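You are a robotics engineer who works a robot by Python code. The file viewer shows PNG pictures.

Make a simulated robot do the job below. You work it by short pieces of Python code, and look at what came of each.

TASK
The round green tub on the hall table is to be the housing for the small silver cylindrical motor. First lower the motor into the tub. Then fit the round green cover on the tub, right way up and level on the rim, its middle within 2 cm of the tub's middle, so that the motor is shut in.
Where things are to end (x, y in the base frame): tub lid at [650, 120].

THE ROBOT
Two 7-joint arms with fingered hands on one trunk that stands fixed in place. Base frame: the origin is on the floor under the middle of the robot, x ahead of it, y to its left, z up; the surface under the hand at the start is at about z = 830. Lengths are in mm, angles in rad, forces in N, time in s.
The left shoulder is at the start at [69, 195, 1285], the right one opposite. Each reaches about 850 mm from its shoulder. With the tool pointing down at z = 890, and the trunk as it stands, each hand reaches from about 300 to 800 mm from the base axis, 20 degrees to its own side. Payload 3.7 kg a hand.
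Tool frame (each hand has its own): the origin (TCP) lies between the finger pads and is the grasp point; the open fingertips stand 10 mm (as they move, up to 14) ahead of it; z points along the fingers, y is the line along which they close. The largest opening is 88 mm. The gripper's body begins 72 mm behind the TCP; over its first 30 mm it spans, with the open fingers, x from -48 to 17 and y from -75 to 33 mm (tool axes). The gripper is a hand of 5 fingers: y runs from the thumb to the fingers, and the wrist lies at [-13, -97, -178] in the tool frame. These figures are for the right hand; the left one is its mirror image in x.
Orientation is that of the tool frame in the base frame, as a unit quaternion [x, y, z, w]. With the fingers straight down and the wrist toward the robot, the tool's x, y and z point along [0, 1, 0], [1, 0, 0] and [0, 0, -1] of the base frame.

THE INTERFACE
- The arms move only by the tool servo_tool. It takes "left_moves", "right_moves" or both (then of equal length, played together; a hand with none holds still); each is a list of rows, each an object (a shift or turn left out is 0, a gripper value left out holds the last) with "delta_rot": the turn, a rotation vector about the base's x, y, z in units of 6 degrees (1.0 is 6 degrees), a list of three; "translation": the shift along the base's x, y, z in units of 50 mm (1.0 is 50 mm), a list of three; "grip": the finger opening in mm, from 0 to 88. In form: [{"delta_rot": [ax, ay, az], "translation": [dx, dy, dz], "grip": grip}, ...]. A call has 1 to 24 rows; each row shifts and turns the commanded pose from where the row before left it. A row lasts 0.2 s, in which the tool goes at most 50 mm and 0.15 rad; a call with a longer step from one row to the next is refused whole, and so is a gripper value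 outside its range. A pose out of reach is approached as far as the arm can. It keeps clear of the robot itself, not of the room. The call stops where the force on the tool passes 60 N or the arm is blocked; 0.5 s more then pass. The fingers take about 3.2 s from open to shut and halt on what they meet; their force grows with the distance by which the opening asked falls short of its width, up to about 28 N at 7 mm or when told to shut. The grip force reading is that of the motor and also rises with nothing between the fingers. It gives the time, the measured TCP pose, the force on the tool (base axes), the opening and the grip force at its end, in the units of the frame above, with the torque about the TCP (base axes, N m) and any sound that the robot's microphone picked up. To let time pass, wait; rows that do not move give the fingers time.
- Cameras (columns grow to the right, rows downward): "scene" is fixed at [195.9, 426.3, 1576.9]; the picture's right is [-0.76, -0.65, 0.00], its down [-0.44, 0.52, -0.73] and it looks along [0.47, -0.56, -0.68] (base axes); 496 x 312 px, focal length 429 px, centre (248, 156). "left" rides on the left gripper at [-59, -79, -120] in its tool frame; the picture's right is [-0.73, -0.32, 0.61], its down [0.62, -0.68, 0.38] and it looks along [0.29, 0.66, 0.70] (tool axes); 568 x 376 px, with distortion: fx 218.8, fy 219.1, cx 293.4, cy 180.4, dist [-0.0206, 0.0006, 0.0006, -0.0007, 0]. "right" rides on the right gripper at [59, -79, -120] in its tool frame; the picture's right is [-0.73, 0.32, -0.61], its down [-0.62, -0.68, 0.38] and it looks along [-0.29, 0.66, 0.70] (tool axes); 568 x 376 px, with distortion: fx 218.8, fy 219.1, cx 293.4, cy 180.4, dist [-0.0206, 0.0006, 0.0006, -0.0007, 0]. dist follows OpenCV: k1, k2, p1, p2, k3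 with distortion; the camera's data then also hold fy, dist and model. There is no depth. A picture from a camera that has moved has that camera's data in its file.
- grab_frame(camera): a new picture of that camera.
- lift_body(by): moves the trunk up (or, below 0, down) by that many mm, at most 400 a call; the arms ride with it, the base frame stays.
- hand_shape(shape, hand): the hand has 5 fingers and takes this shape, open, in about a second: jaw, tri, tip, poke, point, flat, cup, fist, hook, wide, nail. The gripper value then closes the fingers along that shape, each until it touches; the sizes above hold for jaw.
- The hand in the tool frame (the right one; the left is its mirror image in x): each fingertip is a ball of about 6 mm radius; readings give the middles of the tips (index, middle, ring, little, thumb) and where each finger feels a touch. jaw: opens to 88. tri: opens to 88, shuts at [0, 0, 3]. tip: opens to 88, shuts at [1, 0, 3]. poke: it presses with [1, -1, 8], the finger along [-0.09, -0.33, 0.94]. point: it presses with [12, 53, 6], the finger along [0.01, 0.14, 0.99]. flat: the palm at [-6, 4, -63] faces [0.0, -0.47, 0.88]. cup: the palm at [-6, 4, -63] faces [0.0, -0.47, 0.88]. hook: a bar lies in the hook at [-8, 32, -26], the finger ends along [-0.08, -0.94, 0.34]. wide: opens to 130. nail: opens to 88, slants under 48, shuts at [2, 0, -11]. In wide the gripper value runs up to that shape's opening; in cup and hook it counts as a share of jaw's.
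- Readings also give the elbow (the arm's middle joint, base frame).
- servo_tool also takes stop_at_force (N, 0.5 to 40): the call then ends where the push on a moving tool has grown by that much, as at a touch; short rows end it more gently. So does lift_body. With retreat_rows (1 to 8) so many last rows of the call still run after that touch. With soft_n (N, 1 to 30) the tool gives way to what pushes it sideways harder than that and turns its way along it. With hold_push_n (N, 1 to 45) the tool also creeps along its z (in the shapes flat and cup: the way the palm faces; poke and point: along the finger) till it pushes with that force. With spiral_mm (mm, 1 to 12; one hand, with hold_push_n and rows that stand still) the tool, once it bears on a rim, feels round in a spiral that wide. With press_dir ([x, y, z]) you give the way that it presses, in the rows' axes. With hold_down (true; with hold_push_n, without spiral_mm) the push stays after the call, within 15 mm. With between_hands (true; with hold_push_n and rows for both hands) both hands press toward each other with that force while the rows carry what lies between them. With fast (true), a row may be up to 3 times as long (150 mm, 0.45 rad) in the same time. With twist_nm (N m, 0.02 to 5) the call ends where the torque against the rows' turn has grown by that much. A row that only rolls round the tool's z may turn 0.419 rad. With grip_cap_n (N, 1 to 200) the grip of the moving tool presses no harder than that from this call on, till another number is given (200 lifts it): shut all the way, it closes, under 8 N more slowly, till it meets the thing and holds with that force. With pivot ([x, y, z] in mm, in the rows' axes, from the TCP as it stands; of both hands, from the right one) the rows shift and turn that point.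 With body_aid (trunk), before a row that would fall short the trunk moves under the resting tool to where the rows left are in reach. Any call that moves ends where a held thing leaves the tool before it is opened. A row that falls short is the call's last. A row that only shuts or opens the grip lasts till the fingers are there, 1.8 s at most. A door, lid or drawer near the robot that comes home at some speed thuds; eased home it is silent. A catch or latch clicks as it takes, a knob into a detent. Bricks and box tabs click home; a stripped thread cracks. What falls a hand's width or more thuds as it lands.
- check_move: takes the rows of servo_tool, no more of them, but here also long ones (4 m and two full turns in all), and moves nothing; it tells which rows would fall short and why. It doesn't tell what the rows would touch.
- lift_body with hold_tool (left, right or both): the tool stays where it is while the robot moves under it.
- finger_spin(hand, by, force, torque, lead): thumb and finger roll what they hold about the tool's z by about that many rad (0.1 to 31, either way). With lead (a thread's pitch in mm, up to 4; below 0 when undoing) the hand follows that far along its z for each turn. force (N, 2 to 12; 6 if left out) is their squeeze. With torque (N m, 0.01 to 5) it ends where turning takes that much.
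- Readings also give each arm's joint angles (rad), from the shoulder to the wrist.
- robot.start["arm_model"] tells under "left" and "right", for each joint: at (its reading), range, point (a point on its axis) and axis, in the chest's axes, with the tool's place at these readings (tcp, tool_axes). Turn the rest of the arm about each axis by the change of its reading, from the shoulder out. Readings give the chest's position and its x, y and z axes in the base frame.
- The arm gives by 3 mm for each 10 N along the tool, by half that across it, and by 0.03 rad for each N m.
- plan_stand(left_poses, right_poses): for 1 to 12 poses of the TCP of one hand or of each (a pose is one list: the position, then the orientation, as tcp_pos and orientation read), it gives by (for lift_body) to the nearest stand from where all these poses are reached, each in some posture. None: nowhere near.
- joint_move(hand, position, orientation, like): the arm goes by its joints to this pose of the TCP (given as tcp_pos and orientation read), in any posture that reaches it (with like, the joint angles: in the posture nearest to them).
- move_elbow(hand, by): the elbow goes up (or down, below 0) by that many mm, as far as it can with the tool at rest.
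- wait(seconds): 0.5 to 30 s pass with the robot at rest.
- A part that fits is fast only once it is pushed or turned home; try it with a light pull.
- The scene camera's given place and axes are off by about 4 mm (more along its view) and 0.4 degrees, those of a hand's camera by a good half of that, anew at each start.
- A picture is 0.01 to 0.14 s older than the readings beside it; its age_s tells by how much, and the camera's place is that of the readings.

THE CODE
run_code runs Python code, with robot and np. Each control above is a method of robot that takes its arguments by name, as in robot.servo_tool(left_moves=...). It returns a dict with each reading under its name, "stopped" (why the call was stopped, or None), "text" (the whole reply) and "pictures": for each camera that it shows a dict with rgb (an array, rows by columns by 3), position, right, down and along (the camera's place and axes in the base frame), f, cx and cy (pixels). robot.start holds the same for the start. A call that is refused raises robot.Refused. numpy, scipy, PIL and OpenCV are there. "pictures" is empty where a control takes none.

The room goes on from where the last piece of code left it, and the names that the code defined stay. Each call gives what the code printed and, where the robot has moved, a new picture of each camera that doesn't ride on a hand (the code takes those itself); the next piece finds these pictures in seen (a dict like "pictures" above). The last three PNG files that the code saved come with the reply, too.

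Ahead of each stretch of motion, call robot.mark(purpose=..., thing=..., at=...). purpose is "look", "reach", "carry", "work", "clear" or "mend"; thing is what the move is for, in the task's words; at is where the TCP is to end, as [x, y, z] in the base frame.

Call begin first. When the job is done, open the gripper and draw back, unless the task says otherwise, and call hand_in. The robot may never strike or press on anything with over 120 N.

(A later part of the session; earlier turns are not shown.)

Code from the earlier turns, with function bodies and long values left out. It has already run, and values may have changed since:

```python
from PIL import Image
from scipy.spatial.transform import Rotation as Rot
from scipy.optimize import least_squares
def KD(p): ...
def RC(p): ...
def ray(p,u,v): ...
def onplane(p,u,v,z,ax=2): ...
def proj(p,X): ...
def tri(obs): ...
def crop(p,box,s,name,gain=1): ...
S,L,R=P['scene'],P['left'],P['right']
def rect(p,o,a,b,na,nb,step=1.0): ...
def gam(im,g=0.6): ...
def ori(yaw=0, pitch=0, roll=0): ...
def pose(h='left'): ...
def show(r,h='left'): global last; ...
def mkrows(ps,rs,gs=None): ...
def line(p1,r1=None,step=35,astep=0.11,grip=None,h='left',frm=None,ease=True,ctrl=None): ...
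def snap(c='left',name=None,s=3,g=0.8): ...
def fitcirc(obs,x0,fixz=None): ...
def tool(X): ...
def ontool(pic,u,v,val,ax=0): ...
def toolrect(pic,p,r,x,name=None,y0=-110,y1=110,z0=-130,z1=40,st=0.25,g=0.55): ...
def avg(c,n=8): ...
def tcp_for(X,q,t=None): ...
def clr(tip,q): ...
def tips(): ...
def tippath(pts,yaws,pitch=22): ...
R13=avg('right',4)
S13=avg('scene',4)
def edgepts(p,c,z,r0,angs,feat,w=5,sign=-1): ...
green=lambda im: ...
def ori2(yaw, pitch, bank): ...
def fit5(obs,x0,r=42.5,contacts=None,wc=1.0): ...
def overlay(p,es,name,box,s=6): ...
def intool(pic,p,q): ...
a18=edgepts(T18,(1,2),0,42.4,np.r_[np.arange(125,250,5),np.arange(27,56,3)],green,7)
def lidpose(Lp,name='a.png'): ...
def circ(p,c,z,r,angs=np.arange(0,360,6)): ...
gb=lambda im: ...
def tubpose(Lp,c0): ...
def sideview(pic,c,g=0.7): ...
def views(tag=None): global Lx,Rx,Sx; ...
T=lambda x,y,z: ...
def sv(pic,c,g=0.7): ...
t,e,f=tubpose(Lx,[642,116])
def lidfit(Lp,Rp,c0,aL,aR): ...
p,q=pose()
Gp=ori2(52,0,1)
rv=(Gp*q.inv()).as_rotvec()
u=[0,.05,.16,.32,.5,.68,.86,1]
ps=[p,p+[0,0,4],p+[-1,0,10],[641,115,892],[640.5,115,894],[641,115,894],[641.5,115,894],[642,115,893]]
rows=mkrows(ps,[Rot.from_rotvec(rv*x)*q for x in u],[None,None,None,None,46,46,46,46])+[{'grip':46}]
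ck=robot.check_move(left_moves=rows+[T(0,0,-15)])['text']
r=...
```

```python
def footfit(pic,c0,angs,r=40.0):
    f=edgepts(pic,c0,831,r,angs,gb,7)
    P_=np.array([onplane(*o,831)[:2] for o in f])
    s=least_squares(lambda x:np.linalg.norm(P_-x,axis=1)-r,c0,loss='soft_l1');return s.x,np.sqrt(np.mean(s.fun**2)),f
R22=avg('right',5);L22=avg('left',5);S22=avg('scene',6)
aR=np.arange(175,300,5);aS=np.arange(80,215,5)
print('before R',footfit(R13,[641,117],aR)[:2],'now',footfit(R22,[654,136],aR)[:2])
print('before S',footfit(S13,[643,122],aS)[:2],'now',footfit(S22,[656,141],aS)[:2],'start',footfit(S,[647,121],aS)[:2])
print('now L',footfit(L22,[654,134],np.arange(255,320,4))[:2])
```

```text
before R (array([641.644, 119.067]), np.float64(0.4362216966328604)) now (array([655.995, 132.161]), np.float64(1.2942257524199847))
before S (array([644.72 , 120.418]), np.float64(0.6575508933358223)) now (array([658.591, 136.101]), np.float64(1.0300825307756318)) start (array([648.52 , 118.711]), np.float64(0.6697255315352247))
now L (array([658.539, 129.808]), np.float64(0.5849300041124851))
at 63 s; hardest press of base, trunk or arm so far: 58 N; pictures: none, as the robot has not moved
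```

```python
robot.mark(purpose='work',thing='round green cover',at=[655,127,882])
r=robot.servo_tool(left_moves=[T(-0.5,-0.5,6),T(3,2.5,2),T(7,6,0),T(5,3.5,-3)]);show(r)
r=robot.servo_tool(left_moves=[T(0,0,-2)]*10,stop_at_force=6);show(r);print(tips())
def views(cR=(654.5,131),cS=(657,137)):
    global Lx,Rx,Sx
    Lx=avg('left',5);Rx=avg('right',5);Sx=avg('scene',6)
    crop(Lx,(250,140,390,310),6,'a.png',1.6);Image.fromarray(sideview(Rx,np.array(cR))).save('b.png');Image.fromarray(sideview(Sx,np.array(cS))).save('c.png')
views()
```

```text
time: 64.5
left_tcp_pos: [655.7, 125.5, 892.1]
left_orientation: [0.324, 0.946, -0.001, 0.005]
left_wrist_force: [-0.6, 0.6, 0.0]
left_wrist_torque: [-0.02, -0.01, 0.03]
left_finger_gap: 45.0
left_gripper_force: 0.1
left_shape: wide
left_fingertips: [[-4.3, 29.1, 3.0], [8.8, 28.8, 2.7], [23.1, 29.3, -0.5], [35.4, 31.5, -10.2], [0.4, -29.2, 2.0]]
left_joint angles: [0.815, 0.086, -0.602, 1.239, -0.195, -1.677, 1.347]
left_elbow: [315.4, 207.5, 1023.0]
left joints allow a turn about the tool's z of: [2.618, -0.873]
trunk travel left (down, up): [-280.0, 136.0]
chest position: [60.6, -0.1, 1263.8]
chest axes: [[0.9949, 0.0, -0.1012], [0.0, 1.0, 0.0], [0.1012, 0.0, 0.9949]]
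hardest press of base, trunk or arm so far: 58 N
stops so far: 2
time: 66.1
left_tcp_pos: [655.9, 127.2, 889.8]
left_orientation: [0.325, 0.946, -0.001, 0.007]
left_wrist_force: [-0.5, -1.0, 0.6]
left_wrist_torque: [0.01, 0.02, 0.02]
left_finger_gap: 45.7
left_gripper_force: 0.1
left_shape: wide
left_fingertips: [[-4.3, 29.1, 3.0], [9.1, 28.5, 4.1], [23.1, 29.3, -0.5], [35.4, 31.5, -10.2], [-0.3, -29.9, 2.6]]
left_touch: [-, [10.3, 29.4, 10.9], -, -, [-2.5, -33.1, 10.1]]
left_joint angles: [0.812, 0.084, -0.602, 1.229, -0.197, -1.667, 1.351]
left_elbow: [312.6, 203.7, 1025.5]
left joints allow a turn about the tool's z of: [2.618, -0.873]
trunk travel left (down, up): [-280.0, 135.0]
chest position: [60.3, -0.1, 1263.7]
chest axes: [[0.9949, 0.0, -0.101], [0.0, 1.0, 0.0], [0.101, 0.0, 0.9949]]
hardest press of base, trunk or arm so far: 58 N
stops so far: 2
stopped in row 6 (left hand): the force on the tool changed by as much as was asked; the commanded pose now lies on the row's line, as far along as the tool got
[[677.213 147.494 886.937]
 [666.288 155.249 885.65 ]
 [655.679 164.513 890.057]
 [647.207 173.869 899.591]
 [637.794 103.412 887.125]]
side dir [ 0.821 -0.572  0.   ] dist 291.86039470952545
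side dir [-0.531 -0.847  0.   ] dist 544.3415288217499
at 66 s; hardest press of base, trunk or arm so far: 58 N; pictures: scene, a.png, b.png, c.png
```

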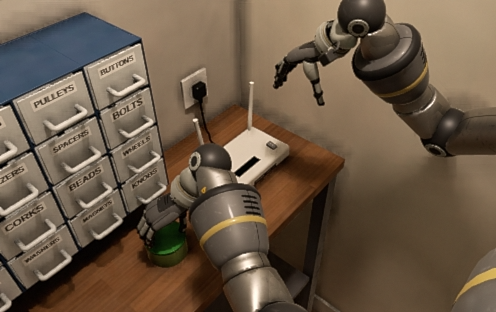

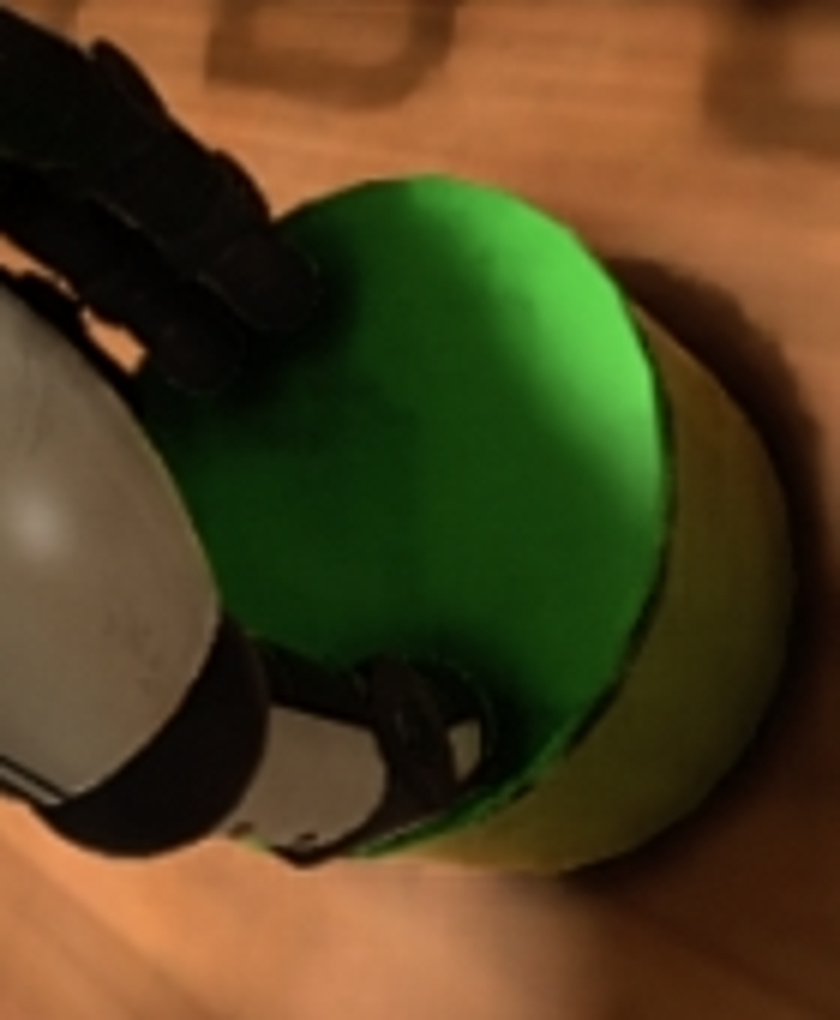

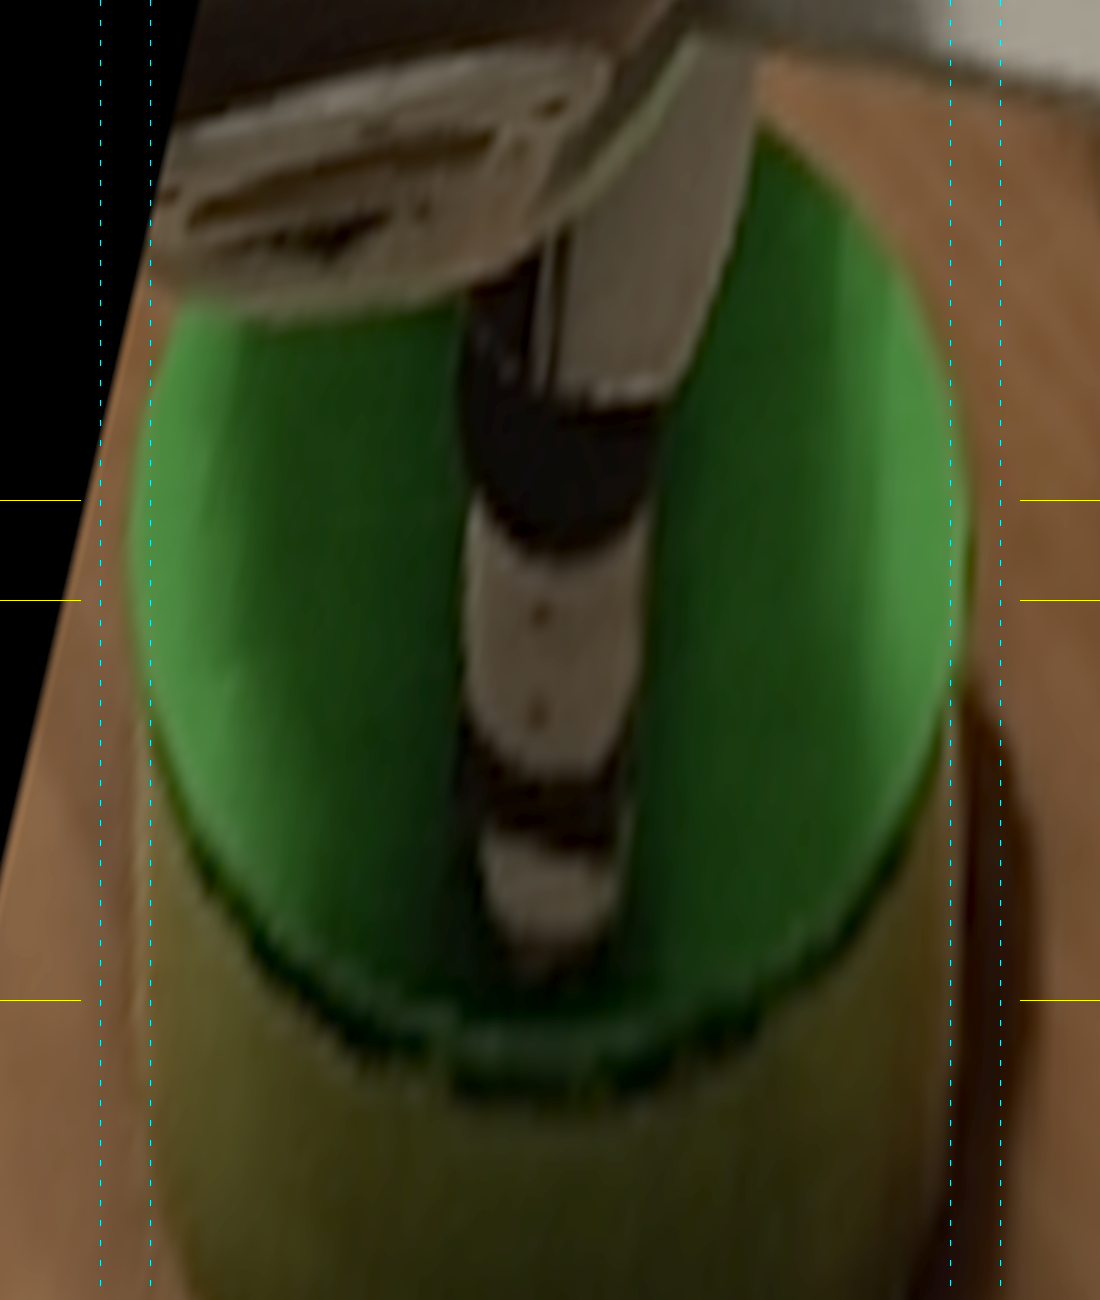

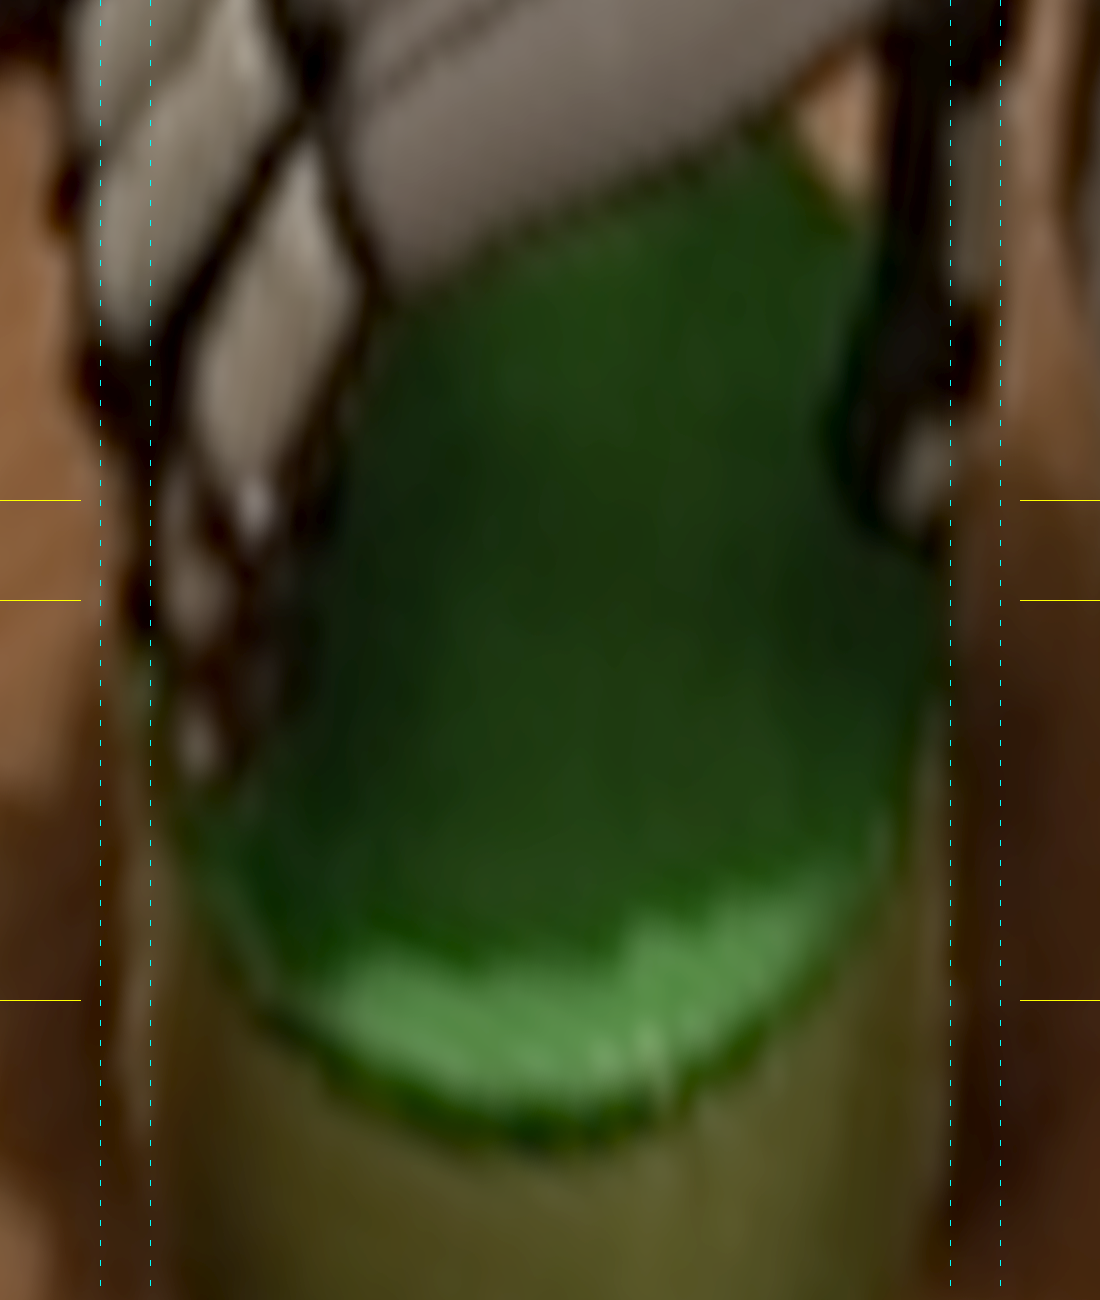

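```python
r=robot.servo_tool(left_moves=[T(0,0,-1.5)]*12,stop_at_force=24);show(r);print(tips())
views()
```

```text
time: 69.1
left_tcp_pos: [659.0, 126.7, 889.1]
left_orientation: [0.325, 0.946, -0.003, 0.015]
left_wrist_force: [-2.2, -0.4, 3.6]
left_wrist_torque: [-0.01, 0.06, -0.02]
left_finger_gap: 45.8
left_gripper_force: 0.0
left_shape: wide
left_fingertips: [[-4.3, 29.1, 3.0], [9.1, 29.6, 3.8], [23.1, 29.3, -0.5], [35.4, 31.5, -10.2], [-1.6, -29.5, 3.0]]
left_touch: [-, [11.9, 29.0, 10.6], -, -, [-3.5, -33.3, 10.2]]
left_joint angles: [0.813, 0.08, -0.593, 1.222, -0.201, -1.648, 1.353]
left_elbow: [317.2, 205.8, 1024.8]
left joints allow a turn about the tool's z of: [2.618, -0.873]
trunk travel left (down, up): [-280.0, 135.0]
chest position: [59.2, 0.7, 1263.7]
chest axes: [[0.9949, 0.0, -0.101], [0.0, 1.0, 0.0001], [0.101, -0.0001, 0.9949]]
hardest press of base, trunk or arm so far: 58 N
stops so far: 2
stopped in row 12 (left hand): the force on the tool changed by as much as was asked; the commanded pose now lies on the row's line, as far along as the tool got
[[680.352 146.969 886.35 ]
 [670.115 155.583 885.146]
 [658.779 164.013 889.019]
 [650.176 173.455 898.351]
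 [642.213 102.398 886.03 ]]
side dir [ 0.82  -0.573  0.   ] dist 291.6220327753032
side dir [-0.531 -0.847  0.   ] dist 544.3415288217499
at 69 s; hardest press of base, trunk or arm so far: 58 N; pictures: scene, a.png, b.png, c.png
```

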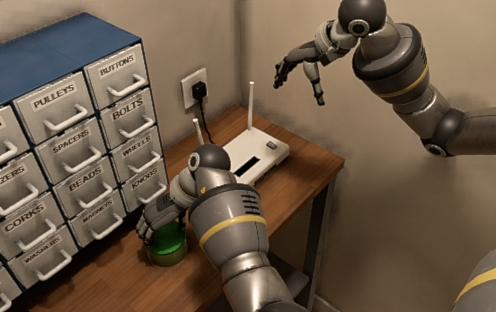

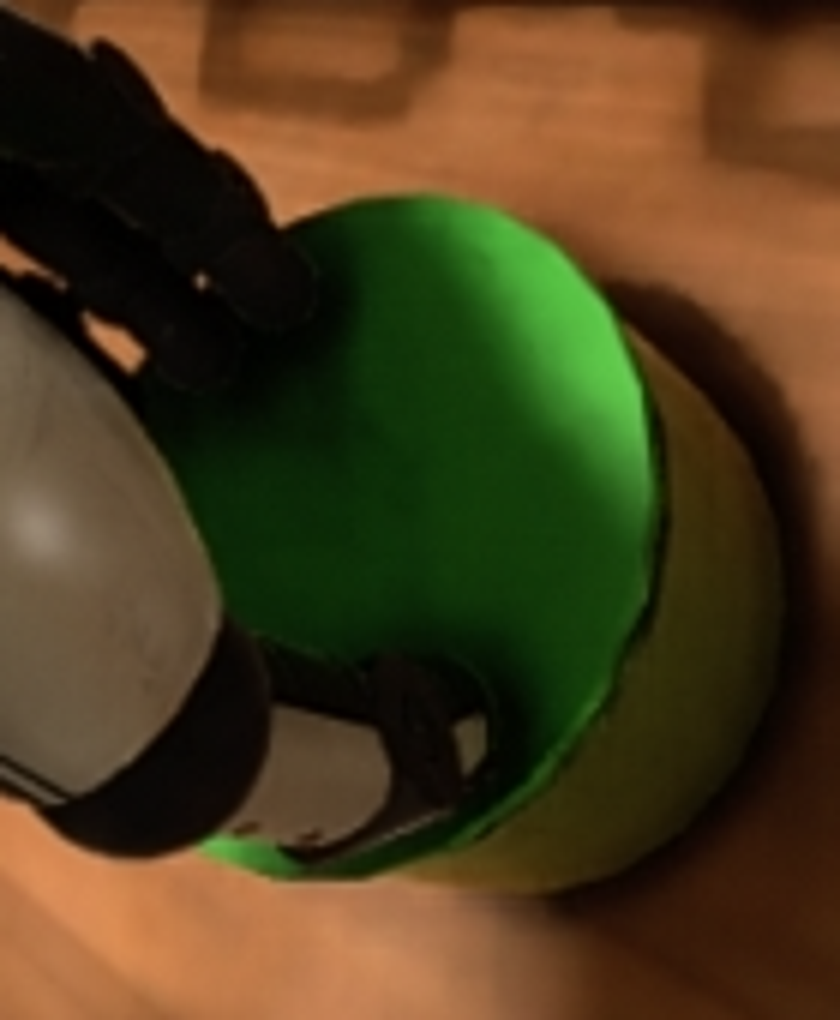

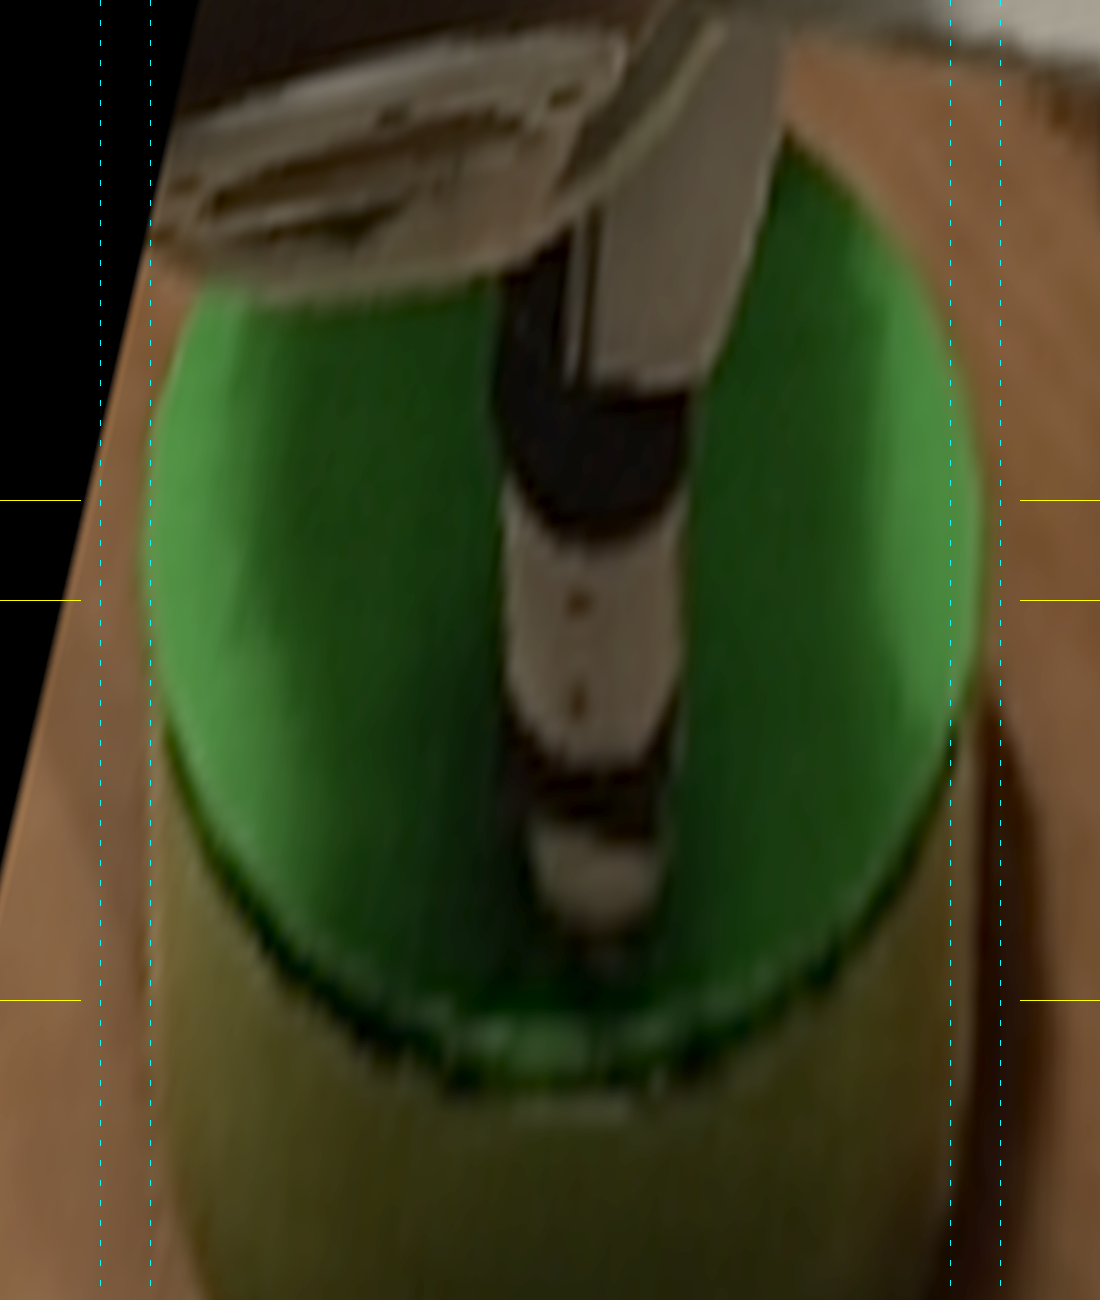

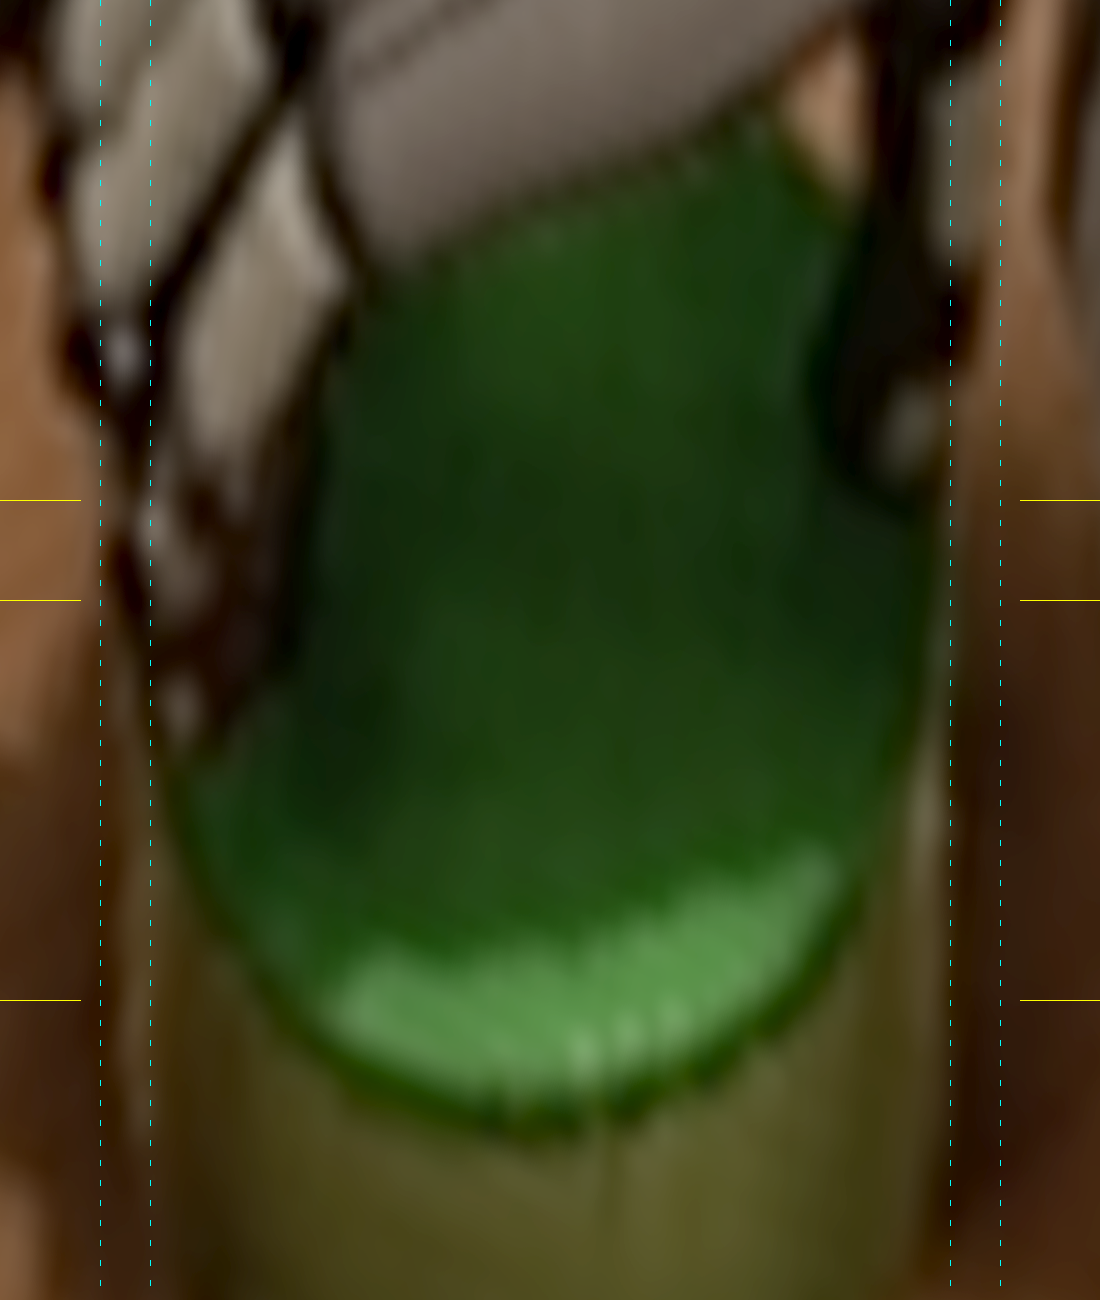

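```python
Rlev,Slev,Llev=Rx,Sx,Lx
robot.mark(purpose='clear',thing='round green cover',at=[657,127,900])
r=robot.servo_tool(left_moves=[T(0,0,3),T(0,0,5),T(0,0,4)]);show(r);print(tips())
views()
```

```text
time: 70.1
left_tcp_pos: [659.6, 127.7, 900.0]
left_orientation: [0.326, 0.945, -0.001, 0.014]
left_wrist_force: [-0.7, 0.3, 1.1]
left_wrist_torque: [0.0, 0.02, -0.03]
left_finger_gap: 46.4
left_gripper_force: 0.1
left_shape: wide
left_fingertips: [[-4.3, 29.1, 3.0], [8.9, 29.6, 3.4], [23.1, 29.3, -0.5], [35.4, 31.5, -10.2], [0.4, -29.5, 4.3]]
left_joint angles: [0.82, 0.082, -0.588, 1.248, -0.201, -1.677, 1.339]
left_elbow: [317.7, 204.5, 1027.6]
left joints allow a turn about the tool's z of: [2.618, -0.873]
trunk travel left (down, up): [-280.0, 135.0]
chest position: [60.7, -0.6, 1264.8]
chest axes: [[0.9949, 0.0, -0.1012], [0.0, 1.0, 0.0], [0.1012, 0.0, 0.9949]]
hardest press of base, trunk or arm so far: 58 N
stops so far: 2
[[681.001 147.928 897.329]
 [670.932 156.454 896.574]
 [659.471 165.014 900.085]
 [650.898 174.435 909.464]
 [641.21  104.673 895.477]]
side dir [ 0.822 -0.57   0.   ] dist 291.54308429458587
side dir [-0.531 -0.847  0.   ] dist 544.3415288217499
at 70 s; hardest press of base, trunk or arm so far: 58 N; pictures: scene, a.png, b.png, c.png
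```

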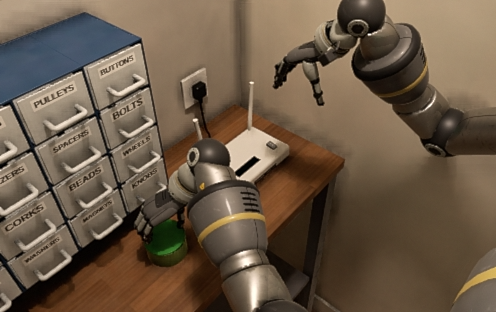

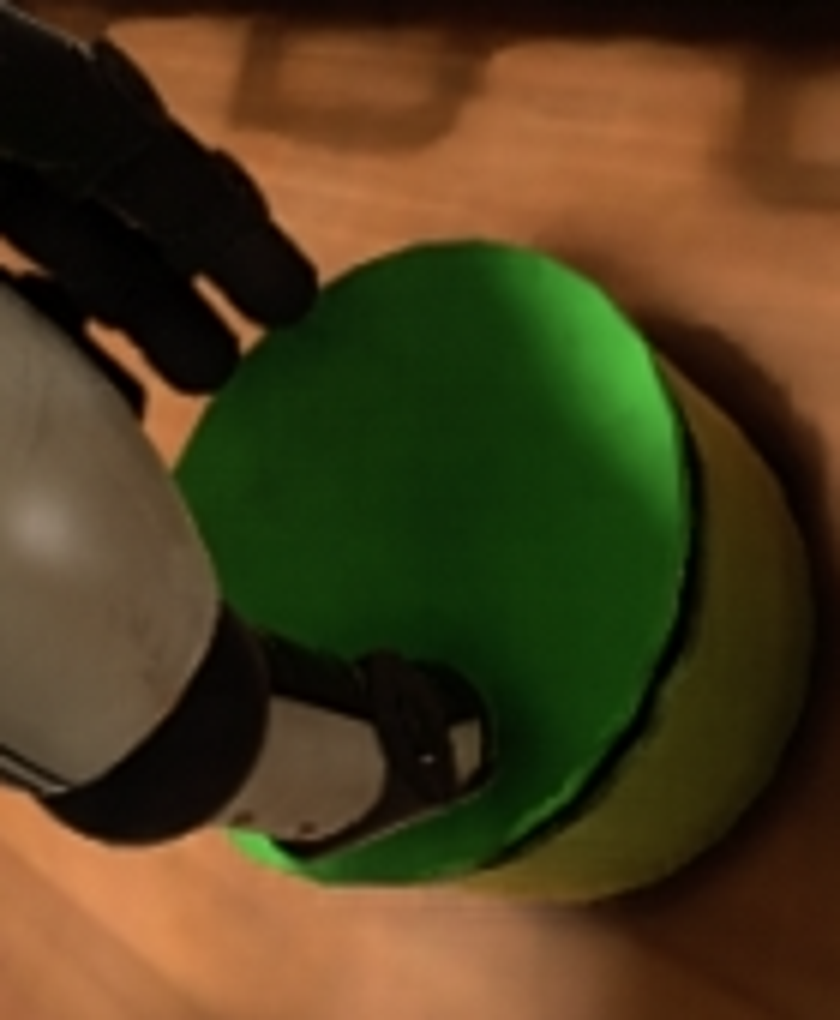

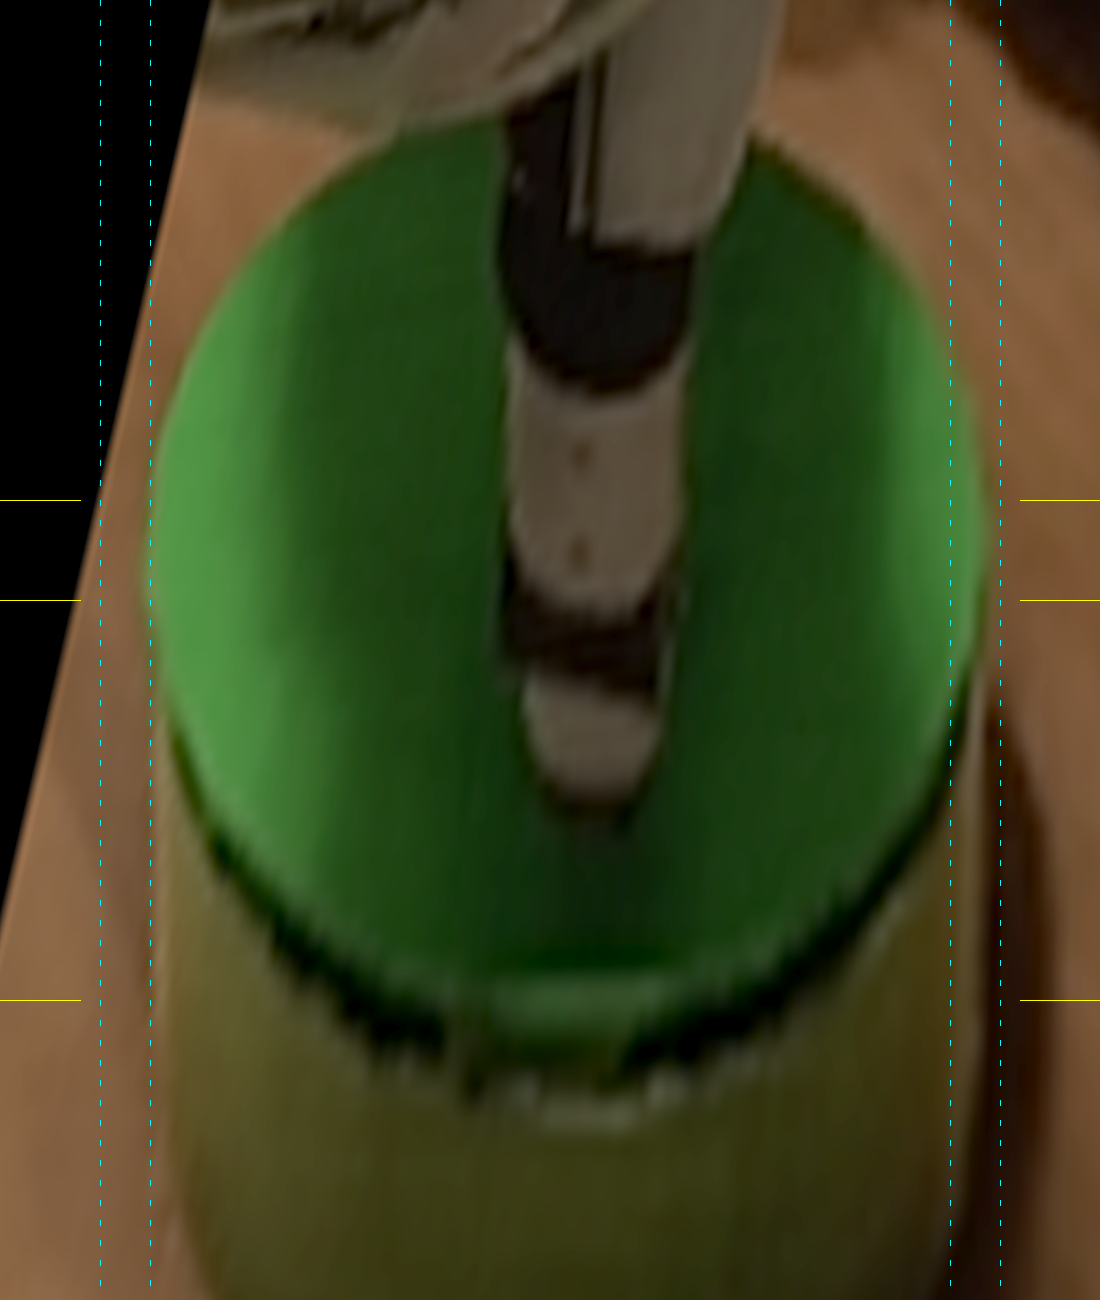

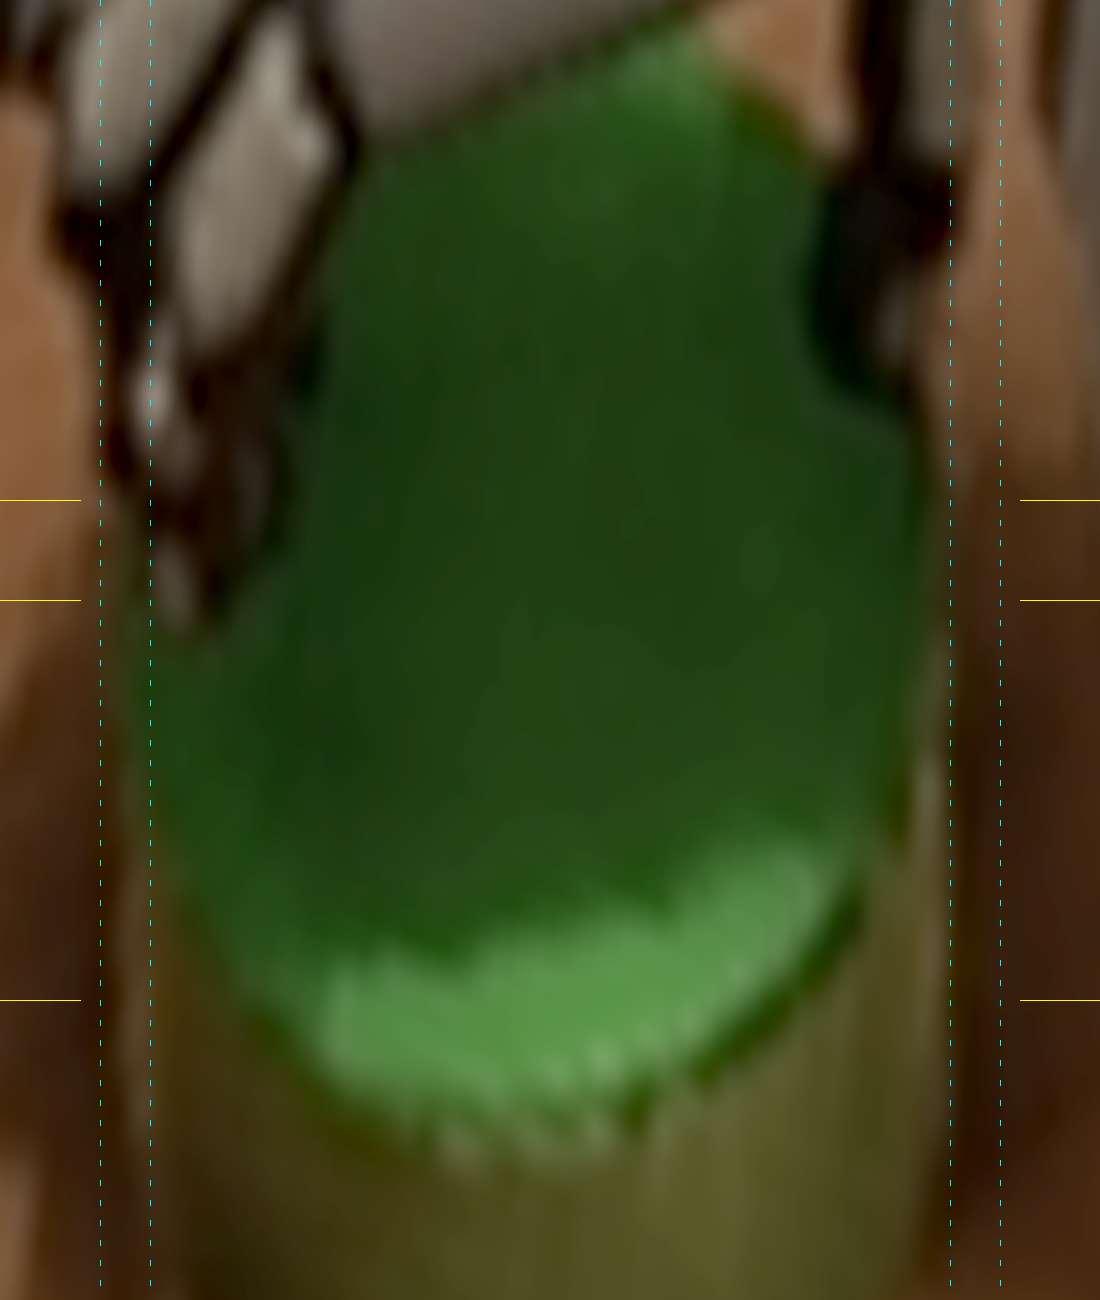

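```python
eL=edgepts(Lx,[657,128],877.5,42.4,np.r_[np.arange(-110,75,5)],green,6)
def fit4(obs,c0,z,r=42.5):
    def f(x):
        n=np.array([-x[2],-x[3],1]);n/=np.linalg.norm(n);c=np.array([x[0],x[1],z]);res=[]
        for p,u,v in obs:
            d=ray(p,u,v);o=np.array(p['position']);X=o+d*((c-o)@n)/(d@n);res.append(np.linalg.norm(X-c)-r)
        return res
    s=least_squares(f,[*c0,0,0],x_scale=[1,1,.02,.02]);return s.x,np.sqrt(np.mean(s.fun**2))
print(fit4(eL,[657,128],877.5));overlay(Lx,eL,'a.png',(250,140,390,310),6)
eR=edgepts(Rx,[656,130],877.5,42.4,np.r_[np.arange(-110,20,5),np.arange(85,200,5)],green,6);print(fit4(eR,[657,128],878))
print(footfit(Rx,[656,131],aR)[:2],footfit(Sx,[658,136],aS)[:2])
```

```text
(array([659.632, 131.127,  -0.007,  -0.111]), np.float64(0.6615359885322115))
(array([657.13 , 131.928,  -0.038,  -0.096]), np.float64(0.45444638361510137))
(array([658.128, 130.079]), np.float64(1.4805456974730509)) (array([659.541, 136.255]), np.float64(1.3374031655183596))
at 70 s; hardest press of base, trunk or arm so far: 58 N; pictures: a.png
```

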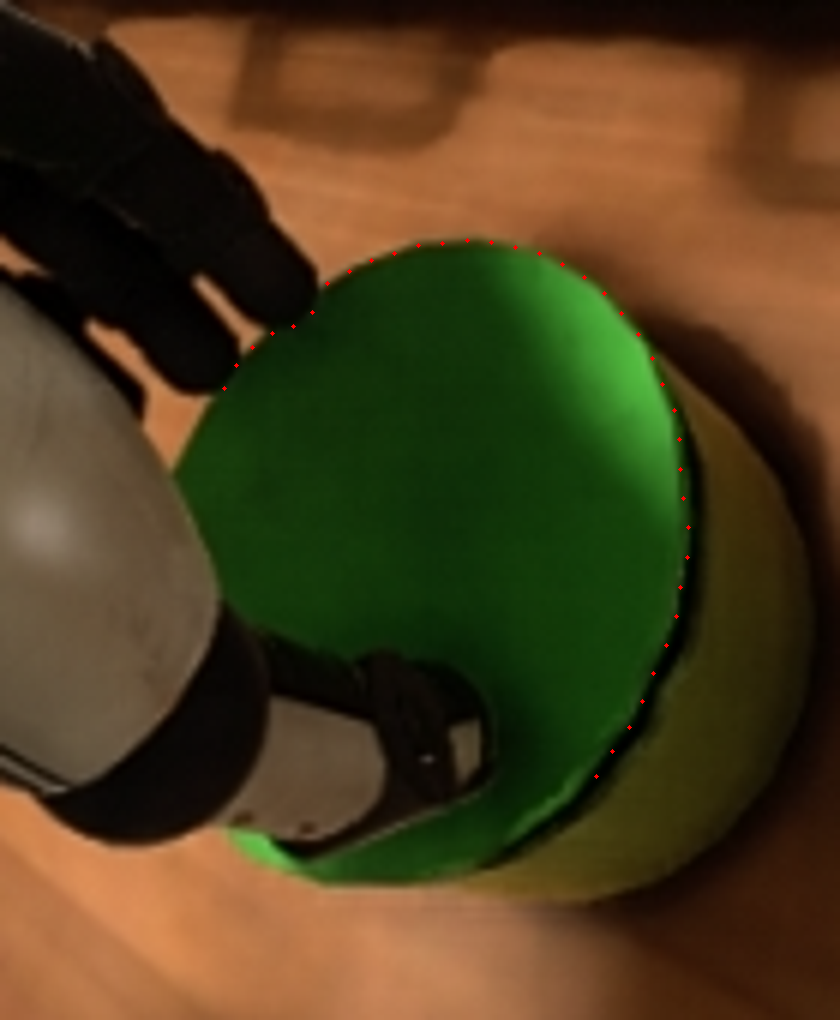

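```python
Gr=ori2(52,-4.7,6.5);cT=np.array([3.3,-0.3,1.8])
tg=tcp_for([658.5,130.5,877.3],Gr,cT);print(tg)
robot.mark(purpose='mend',thing='round green cover',at=[float(v) for v in tg])
rows=line([tg[0]-1,tg[1]-1,896],Gr,astep=0.05,grip=99)+[{'grip':99}]
r=robot.servo_tool(left_moves=rows);show(r)
if r['left_finger_gap']<94: r=robot.servo_tool(left_moves=[{}]*3);show(r)
print(tips())
L23=snap()
```

```text
[661.201 128.957 879.432]
time: 71.6
left_tcp_pos: [659.3, 126.5, 895.8]
left_orientation: [0.325, 0.943, -0.059, 0.038]
left_wrist_force: [0.1, 1.3, -0.1]
left_wrist_torque: [0.02, 0.02, 0.0]
left_finger_gap: 98.4
left_gripper_force: 0.1
left_shape: wide
left_fingertips: [[-5.1, 54.6, -1.3], [8.8, 55.0, -0.9], [22.9, 55.7, -2.9], [36.4, 52.7, -19.7], [-0.3, -55.5, -1.7]]
left_joint angles: [0.785, 0.099, -0.518, 1.29, -0.124, -1.627, 1.333]
left_elbow: [310.6, 211.3, 1018.2]
left joints allow a turn about the tool's z of: [2.618, -1.047]
trunk travel left (down, up): [-280.0, 135.0]
chest position: [60.6, -0.6, 1264.8]
chest axes: [[0.9949, 0.0, -0.1012], [0.0, 1.0, 0.0], [0.1012, 0.0, 0.9949]]
hardest press of base, trunk or arm so far: 58 N
stops so far: 2
[[696.983 166.256 892.921]
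 [686.32  174.974 890.96 ]
 [675.606 184.374 891.328]
 [662.585 192.53  906.737]
 [625.205  83.162 902.322]]
at 72 s; hardest press of base, trunk or arm so far: 58 N; pictures: scene, left.png
```

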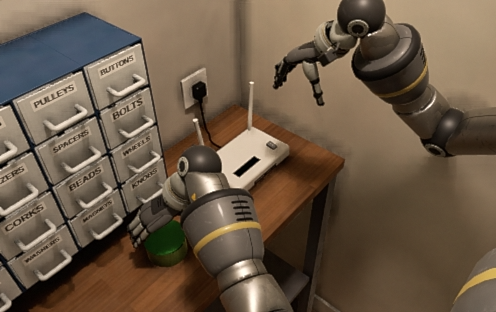

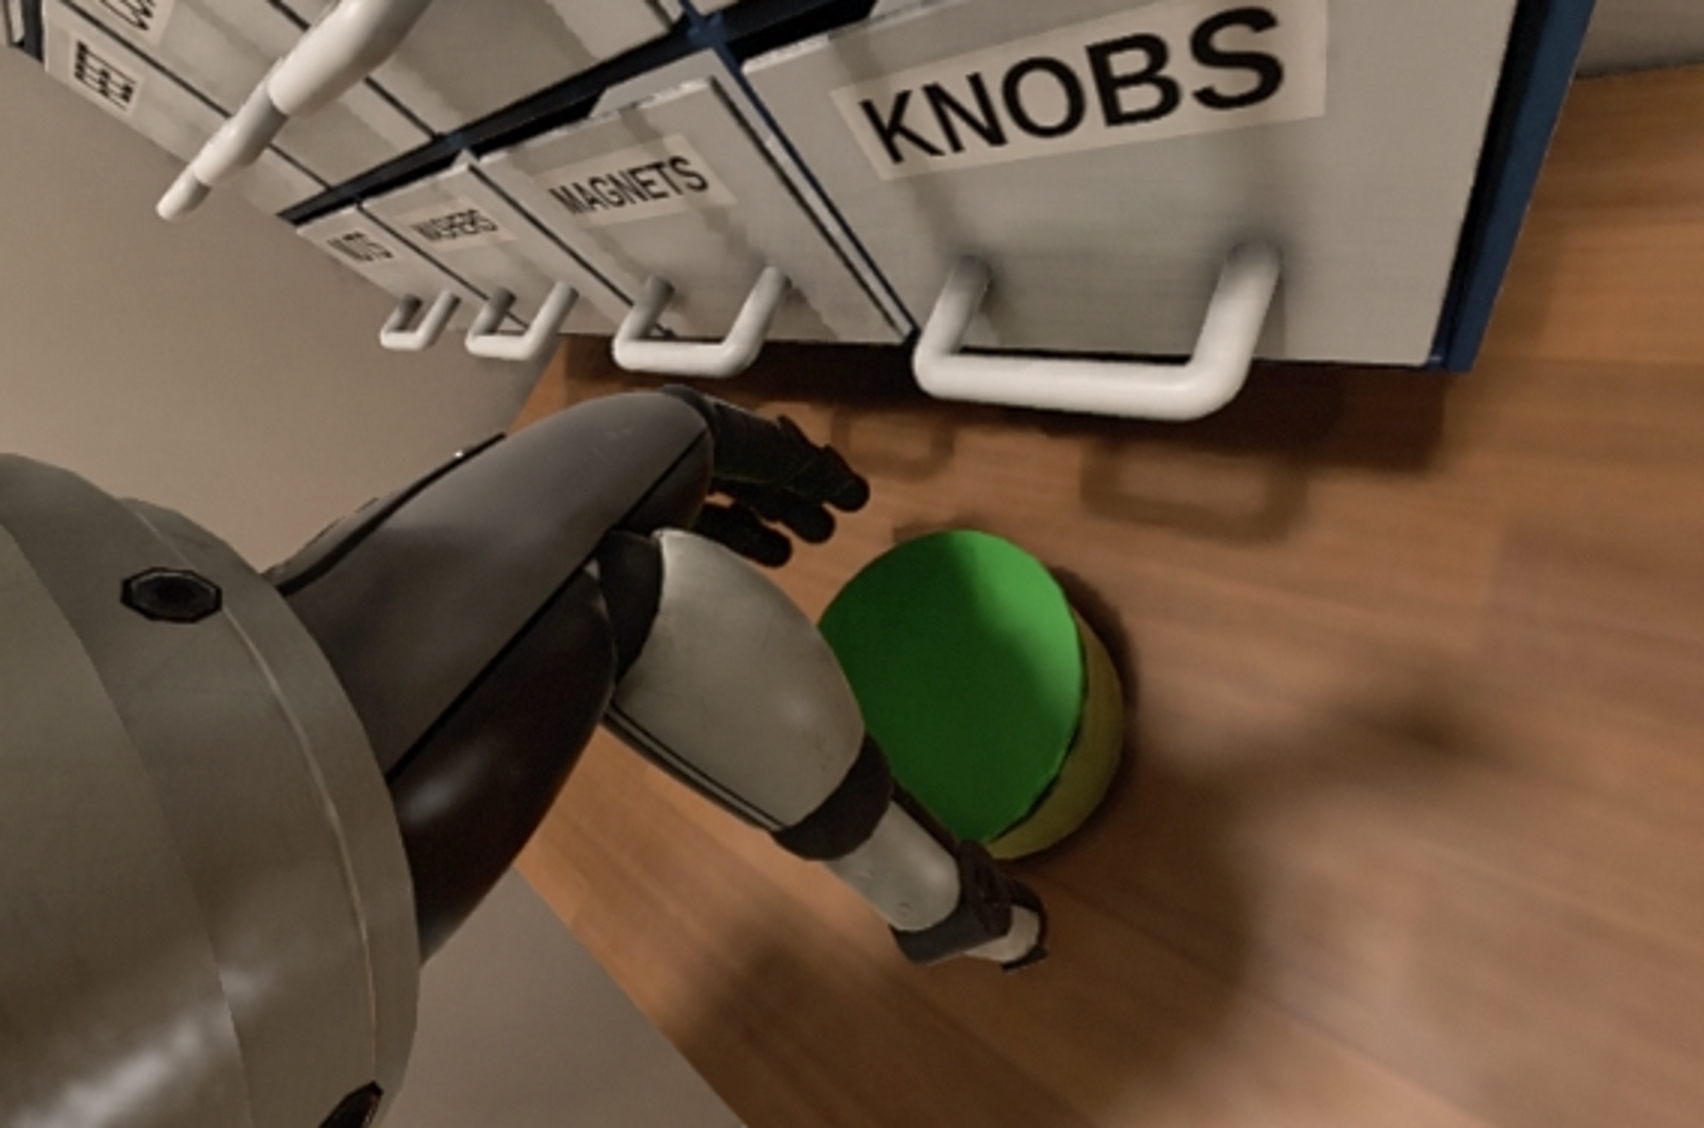

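```python
r=robot.servo_tool(left_moves=line(tg,Gr,step=6));show(r);print(tips())
L24=avg('left',4)
def lidtool(Lp,angs):
    p,q=pose();T_=intool(Lp,p,q)
    a=edgepts(T_,(3.5,0),-2,42.4,angs,green,6);x,e=fit5(a,[3,1,-2,0.1,0]);print('in tool',x,e)
    overlay(Lp,a+[(0,u,v) for _,u,v in a18],'a.png',(250,150,390,310),7)
lidtool(L24,np.arange(112,290,5))
```

```text
time: 72.7
left_tcp_pos: [660.6, 128.0, 878.9]
left_orientation: [0.326, 0.943, -0.056, 0.039]
left_wrist_force: [0.5, -0.5, 1.0]
left_wrist_torque: [-0.01, -0.01, -0.01]
left_finger_gap: 98.4
left_gripper_force: 0.1
left_shape: wide
left_fingertips: [[-5.1, 54.6, -1.3], [8.8, 55.0, -0.9], [22.9, 55.7, -2.9], [37.1, 54.7, -20.1], [-0.3, -55.5, -1.7]]
left_joint angles: [0.771, 0.098, -0.524, 1.253, -0.136, -1.578, 1.346]
left_elbow: [304.3, 214.5, 1016.5]
left joints allow a turn about the tool's z of: [2.618, -0.873]
trunk travel left (down, up): [-280.0, 135.0]
chest position: [60.6, -0.6, 1264.8]
chest axes: [[0.9949, 0.0, -0.1012], [0.0, 1.0, 0.0], [0.1012, 0.0, 0.9949]]
hardest press of base, trunk or arm so far: 58 N
stops so far: 2
[[698.355 167.712 876.372]
 [687.714 176.456 874.414]
 [677.012 185.871 874.787]
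 [664.617 196.01  890.345]
 [626.413  84.682 885.067]]
in tool [2.724 0.625 0.862 0.056 0.025] 0.17126681319301057
at 73 s; hardest press of base, trunk or arm so far: 58 N; pictures: scene, a.png
```

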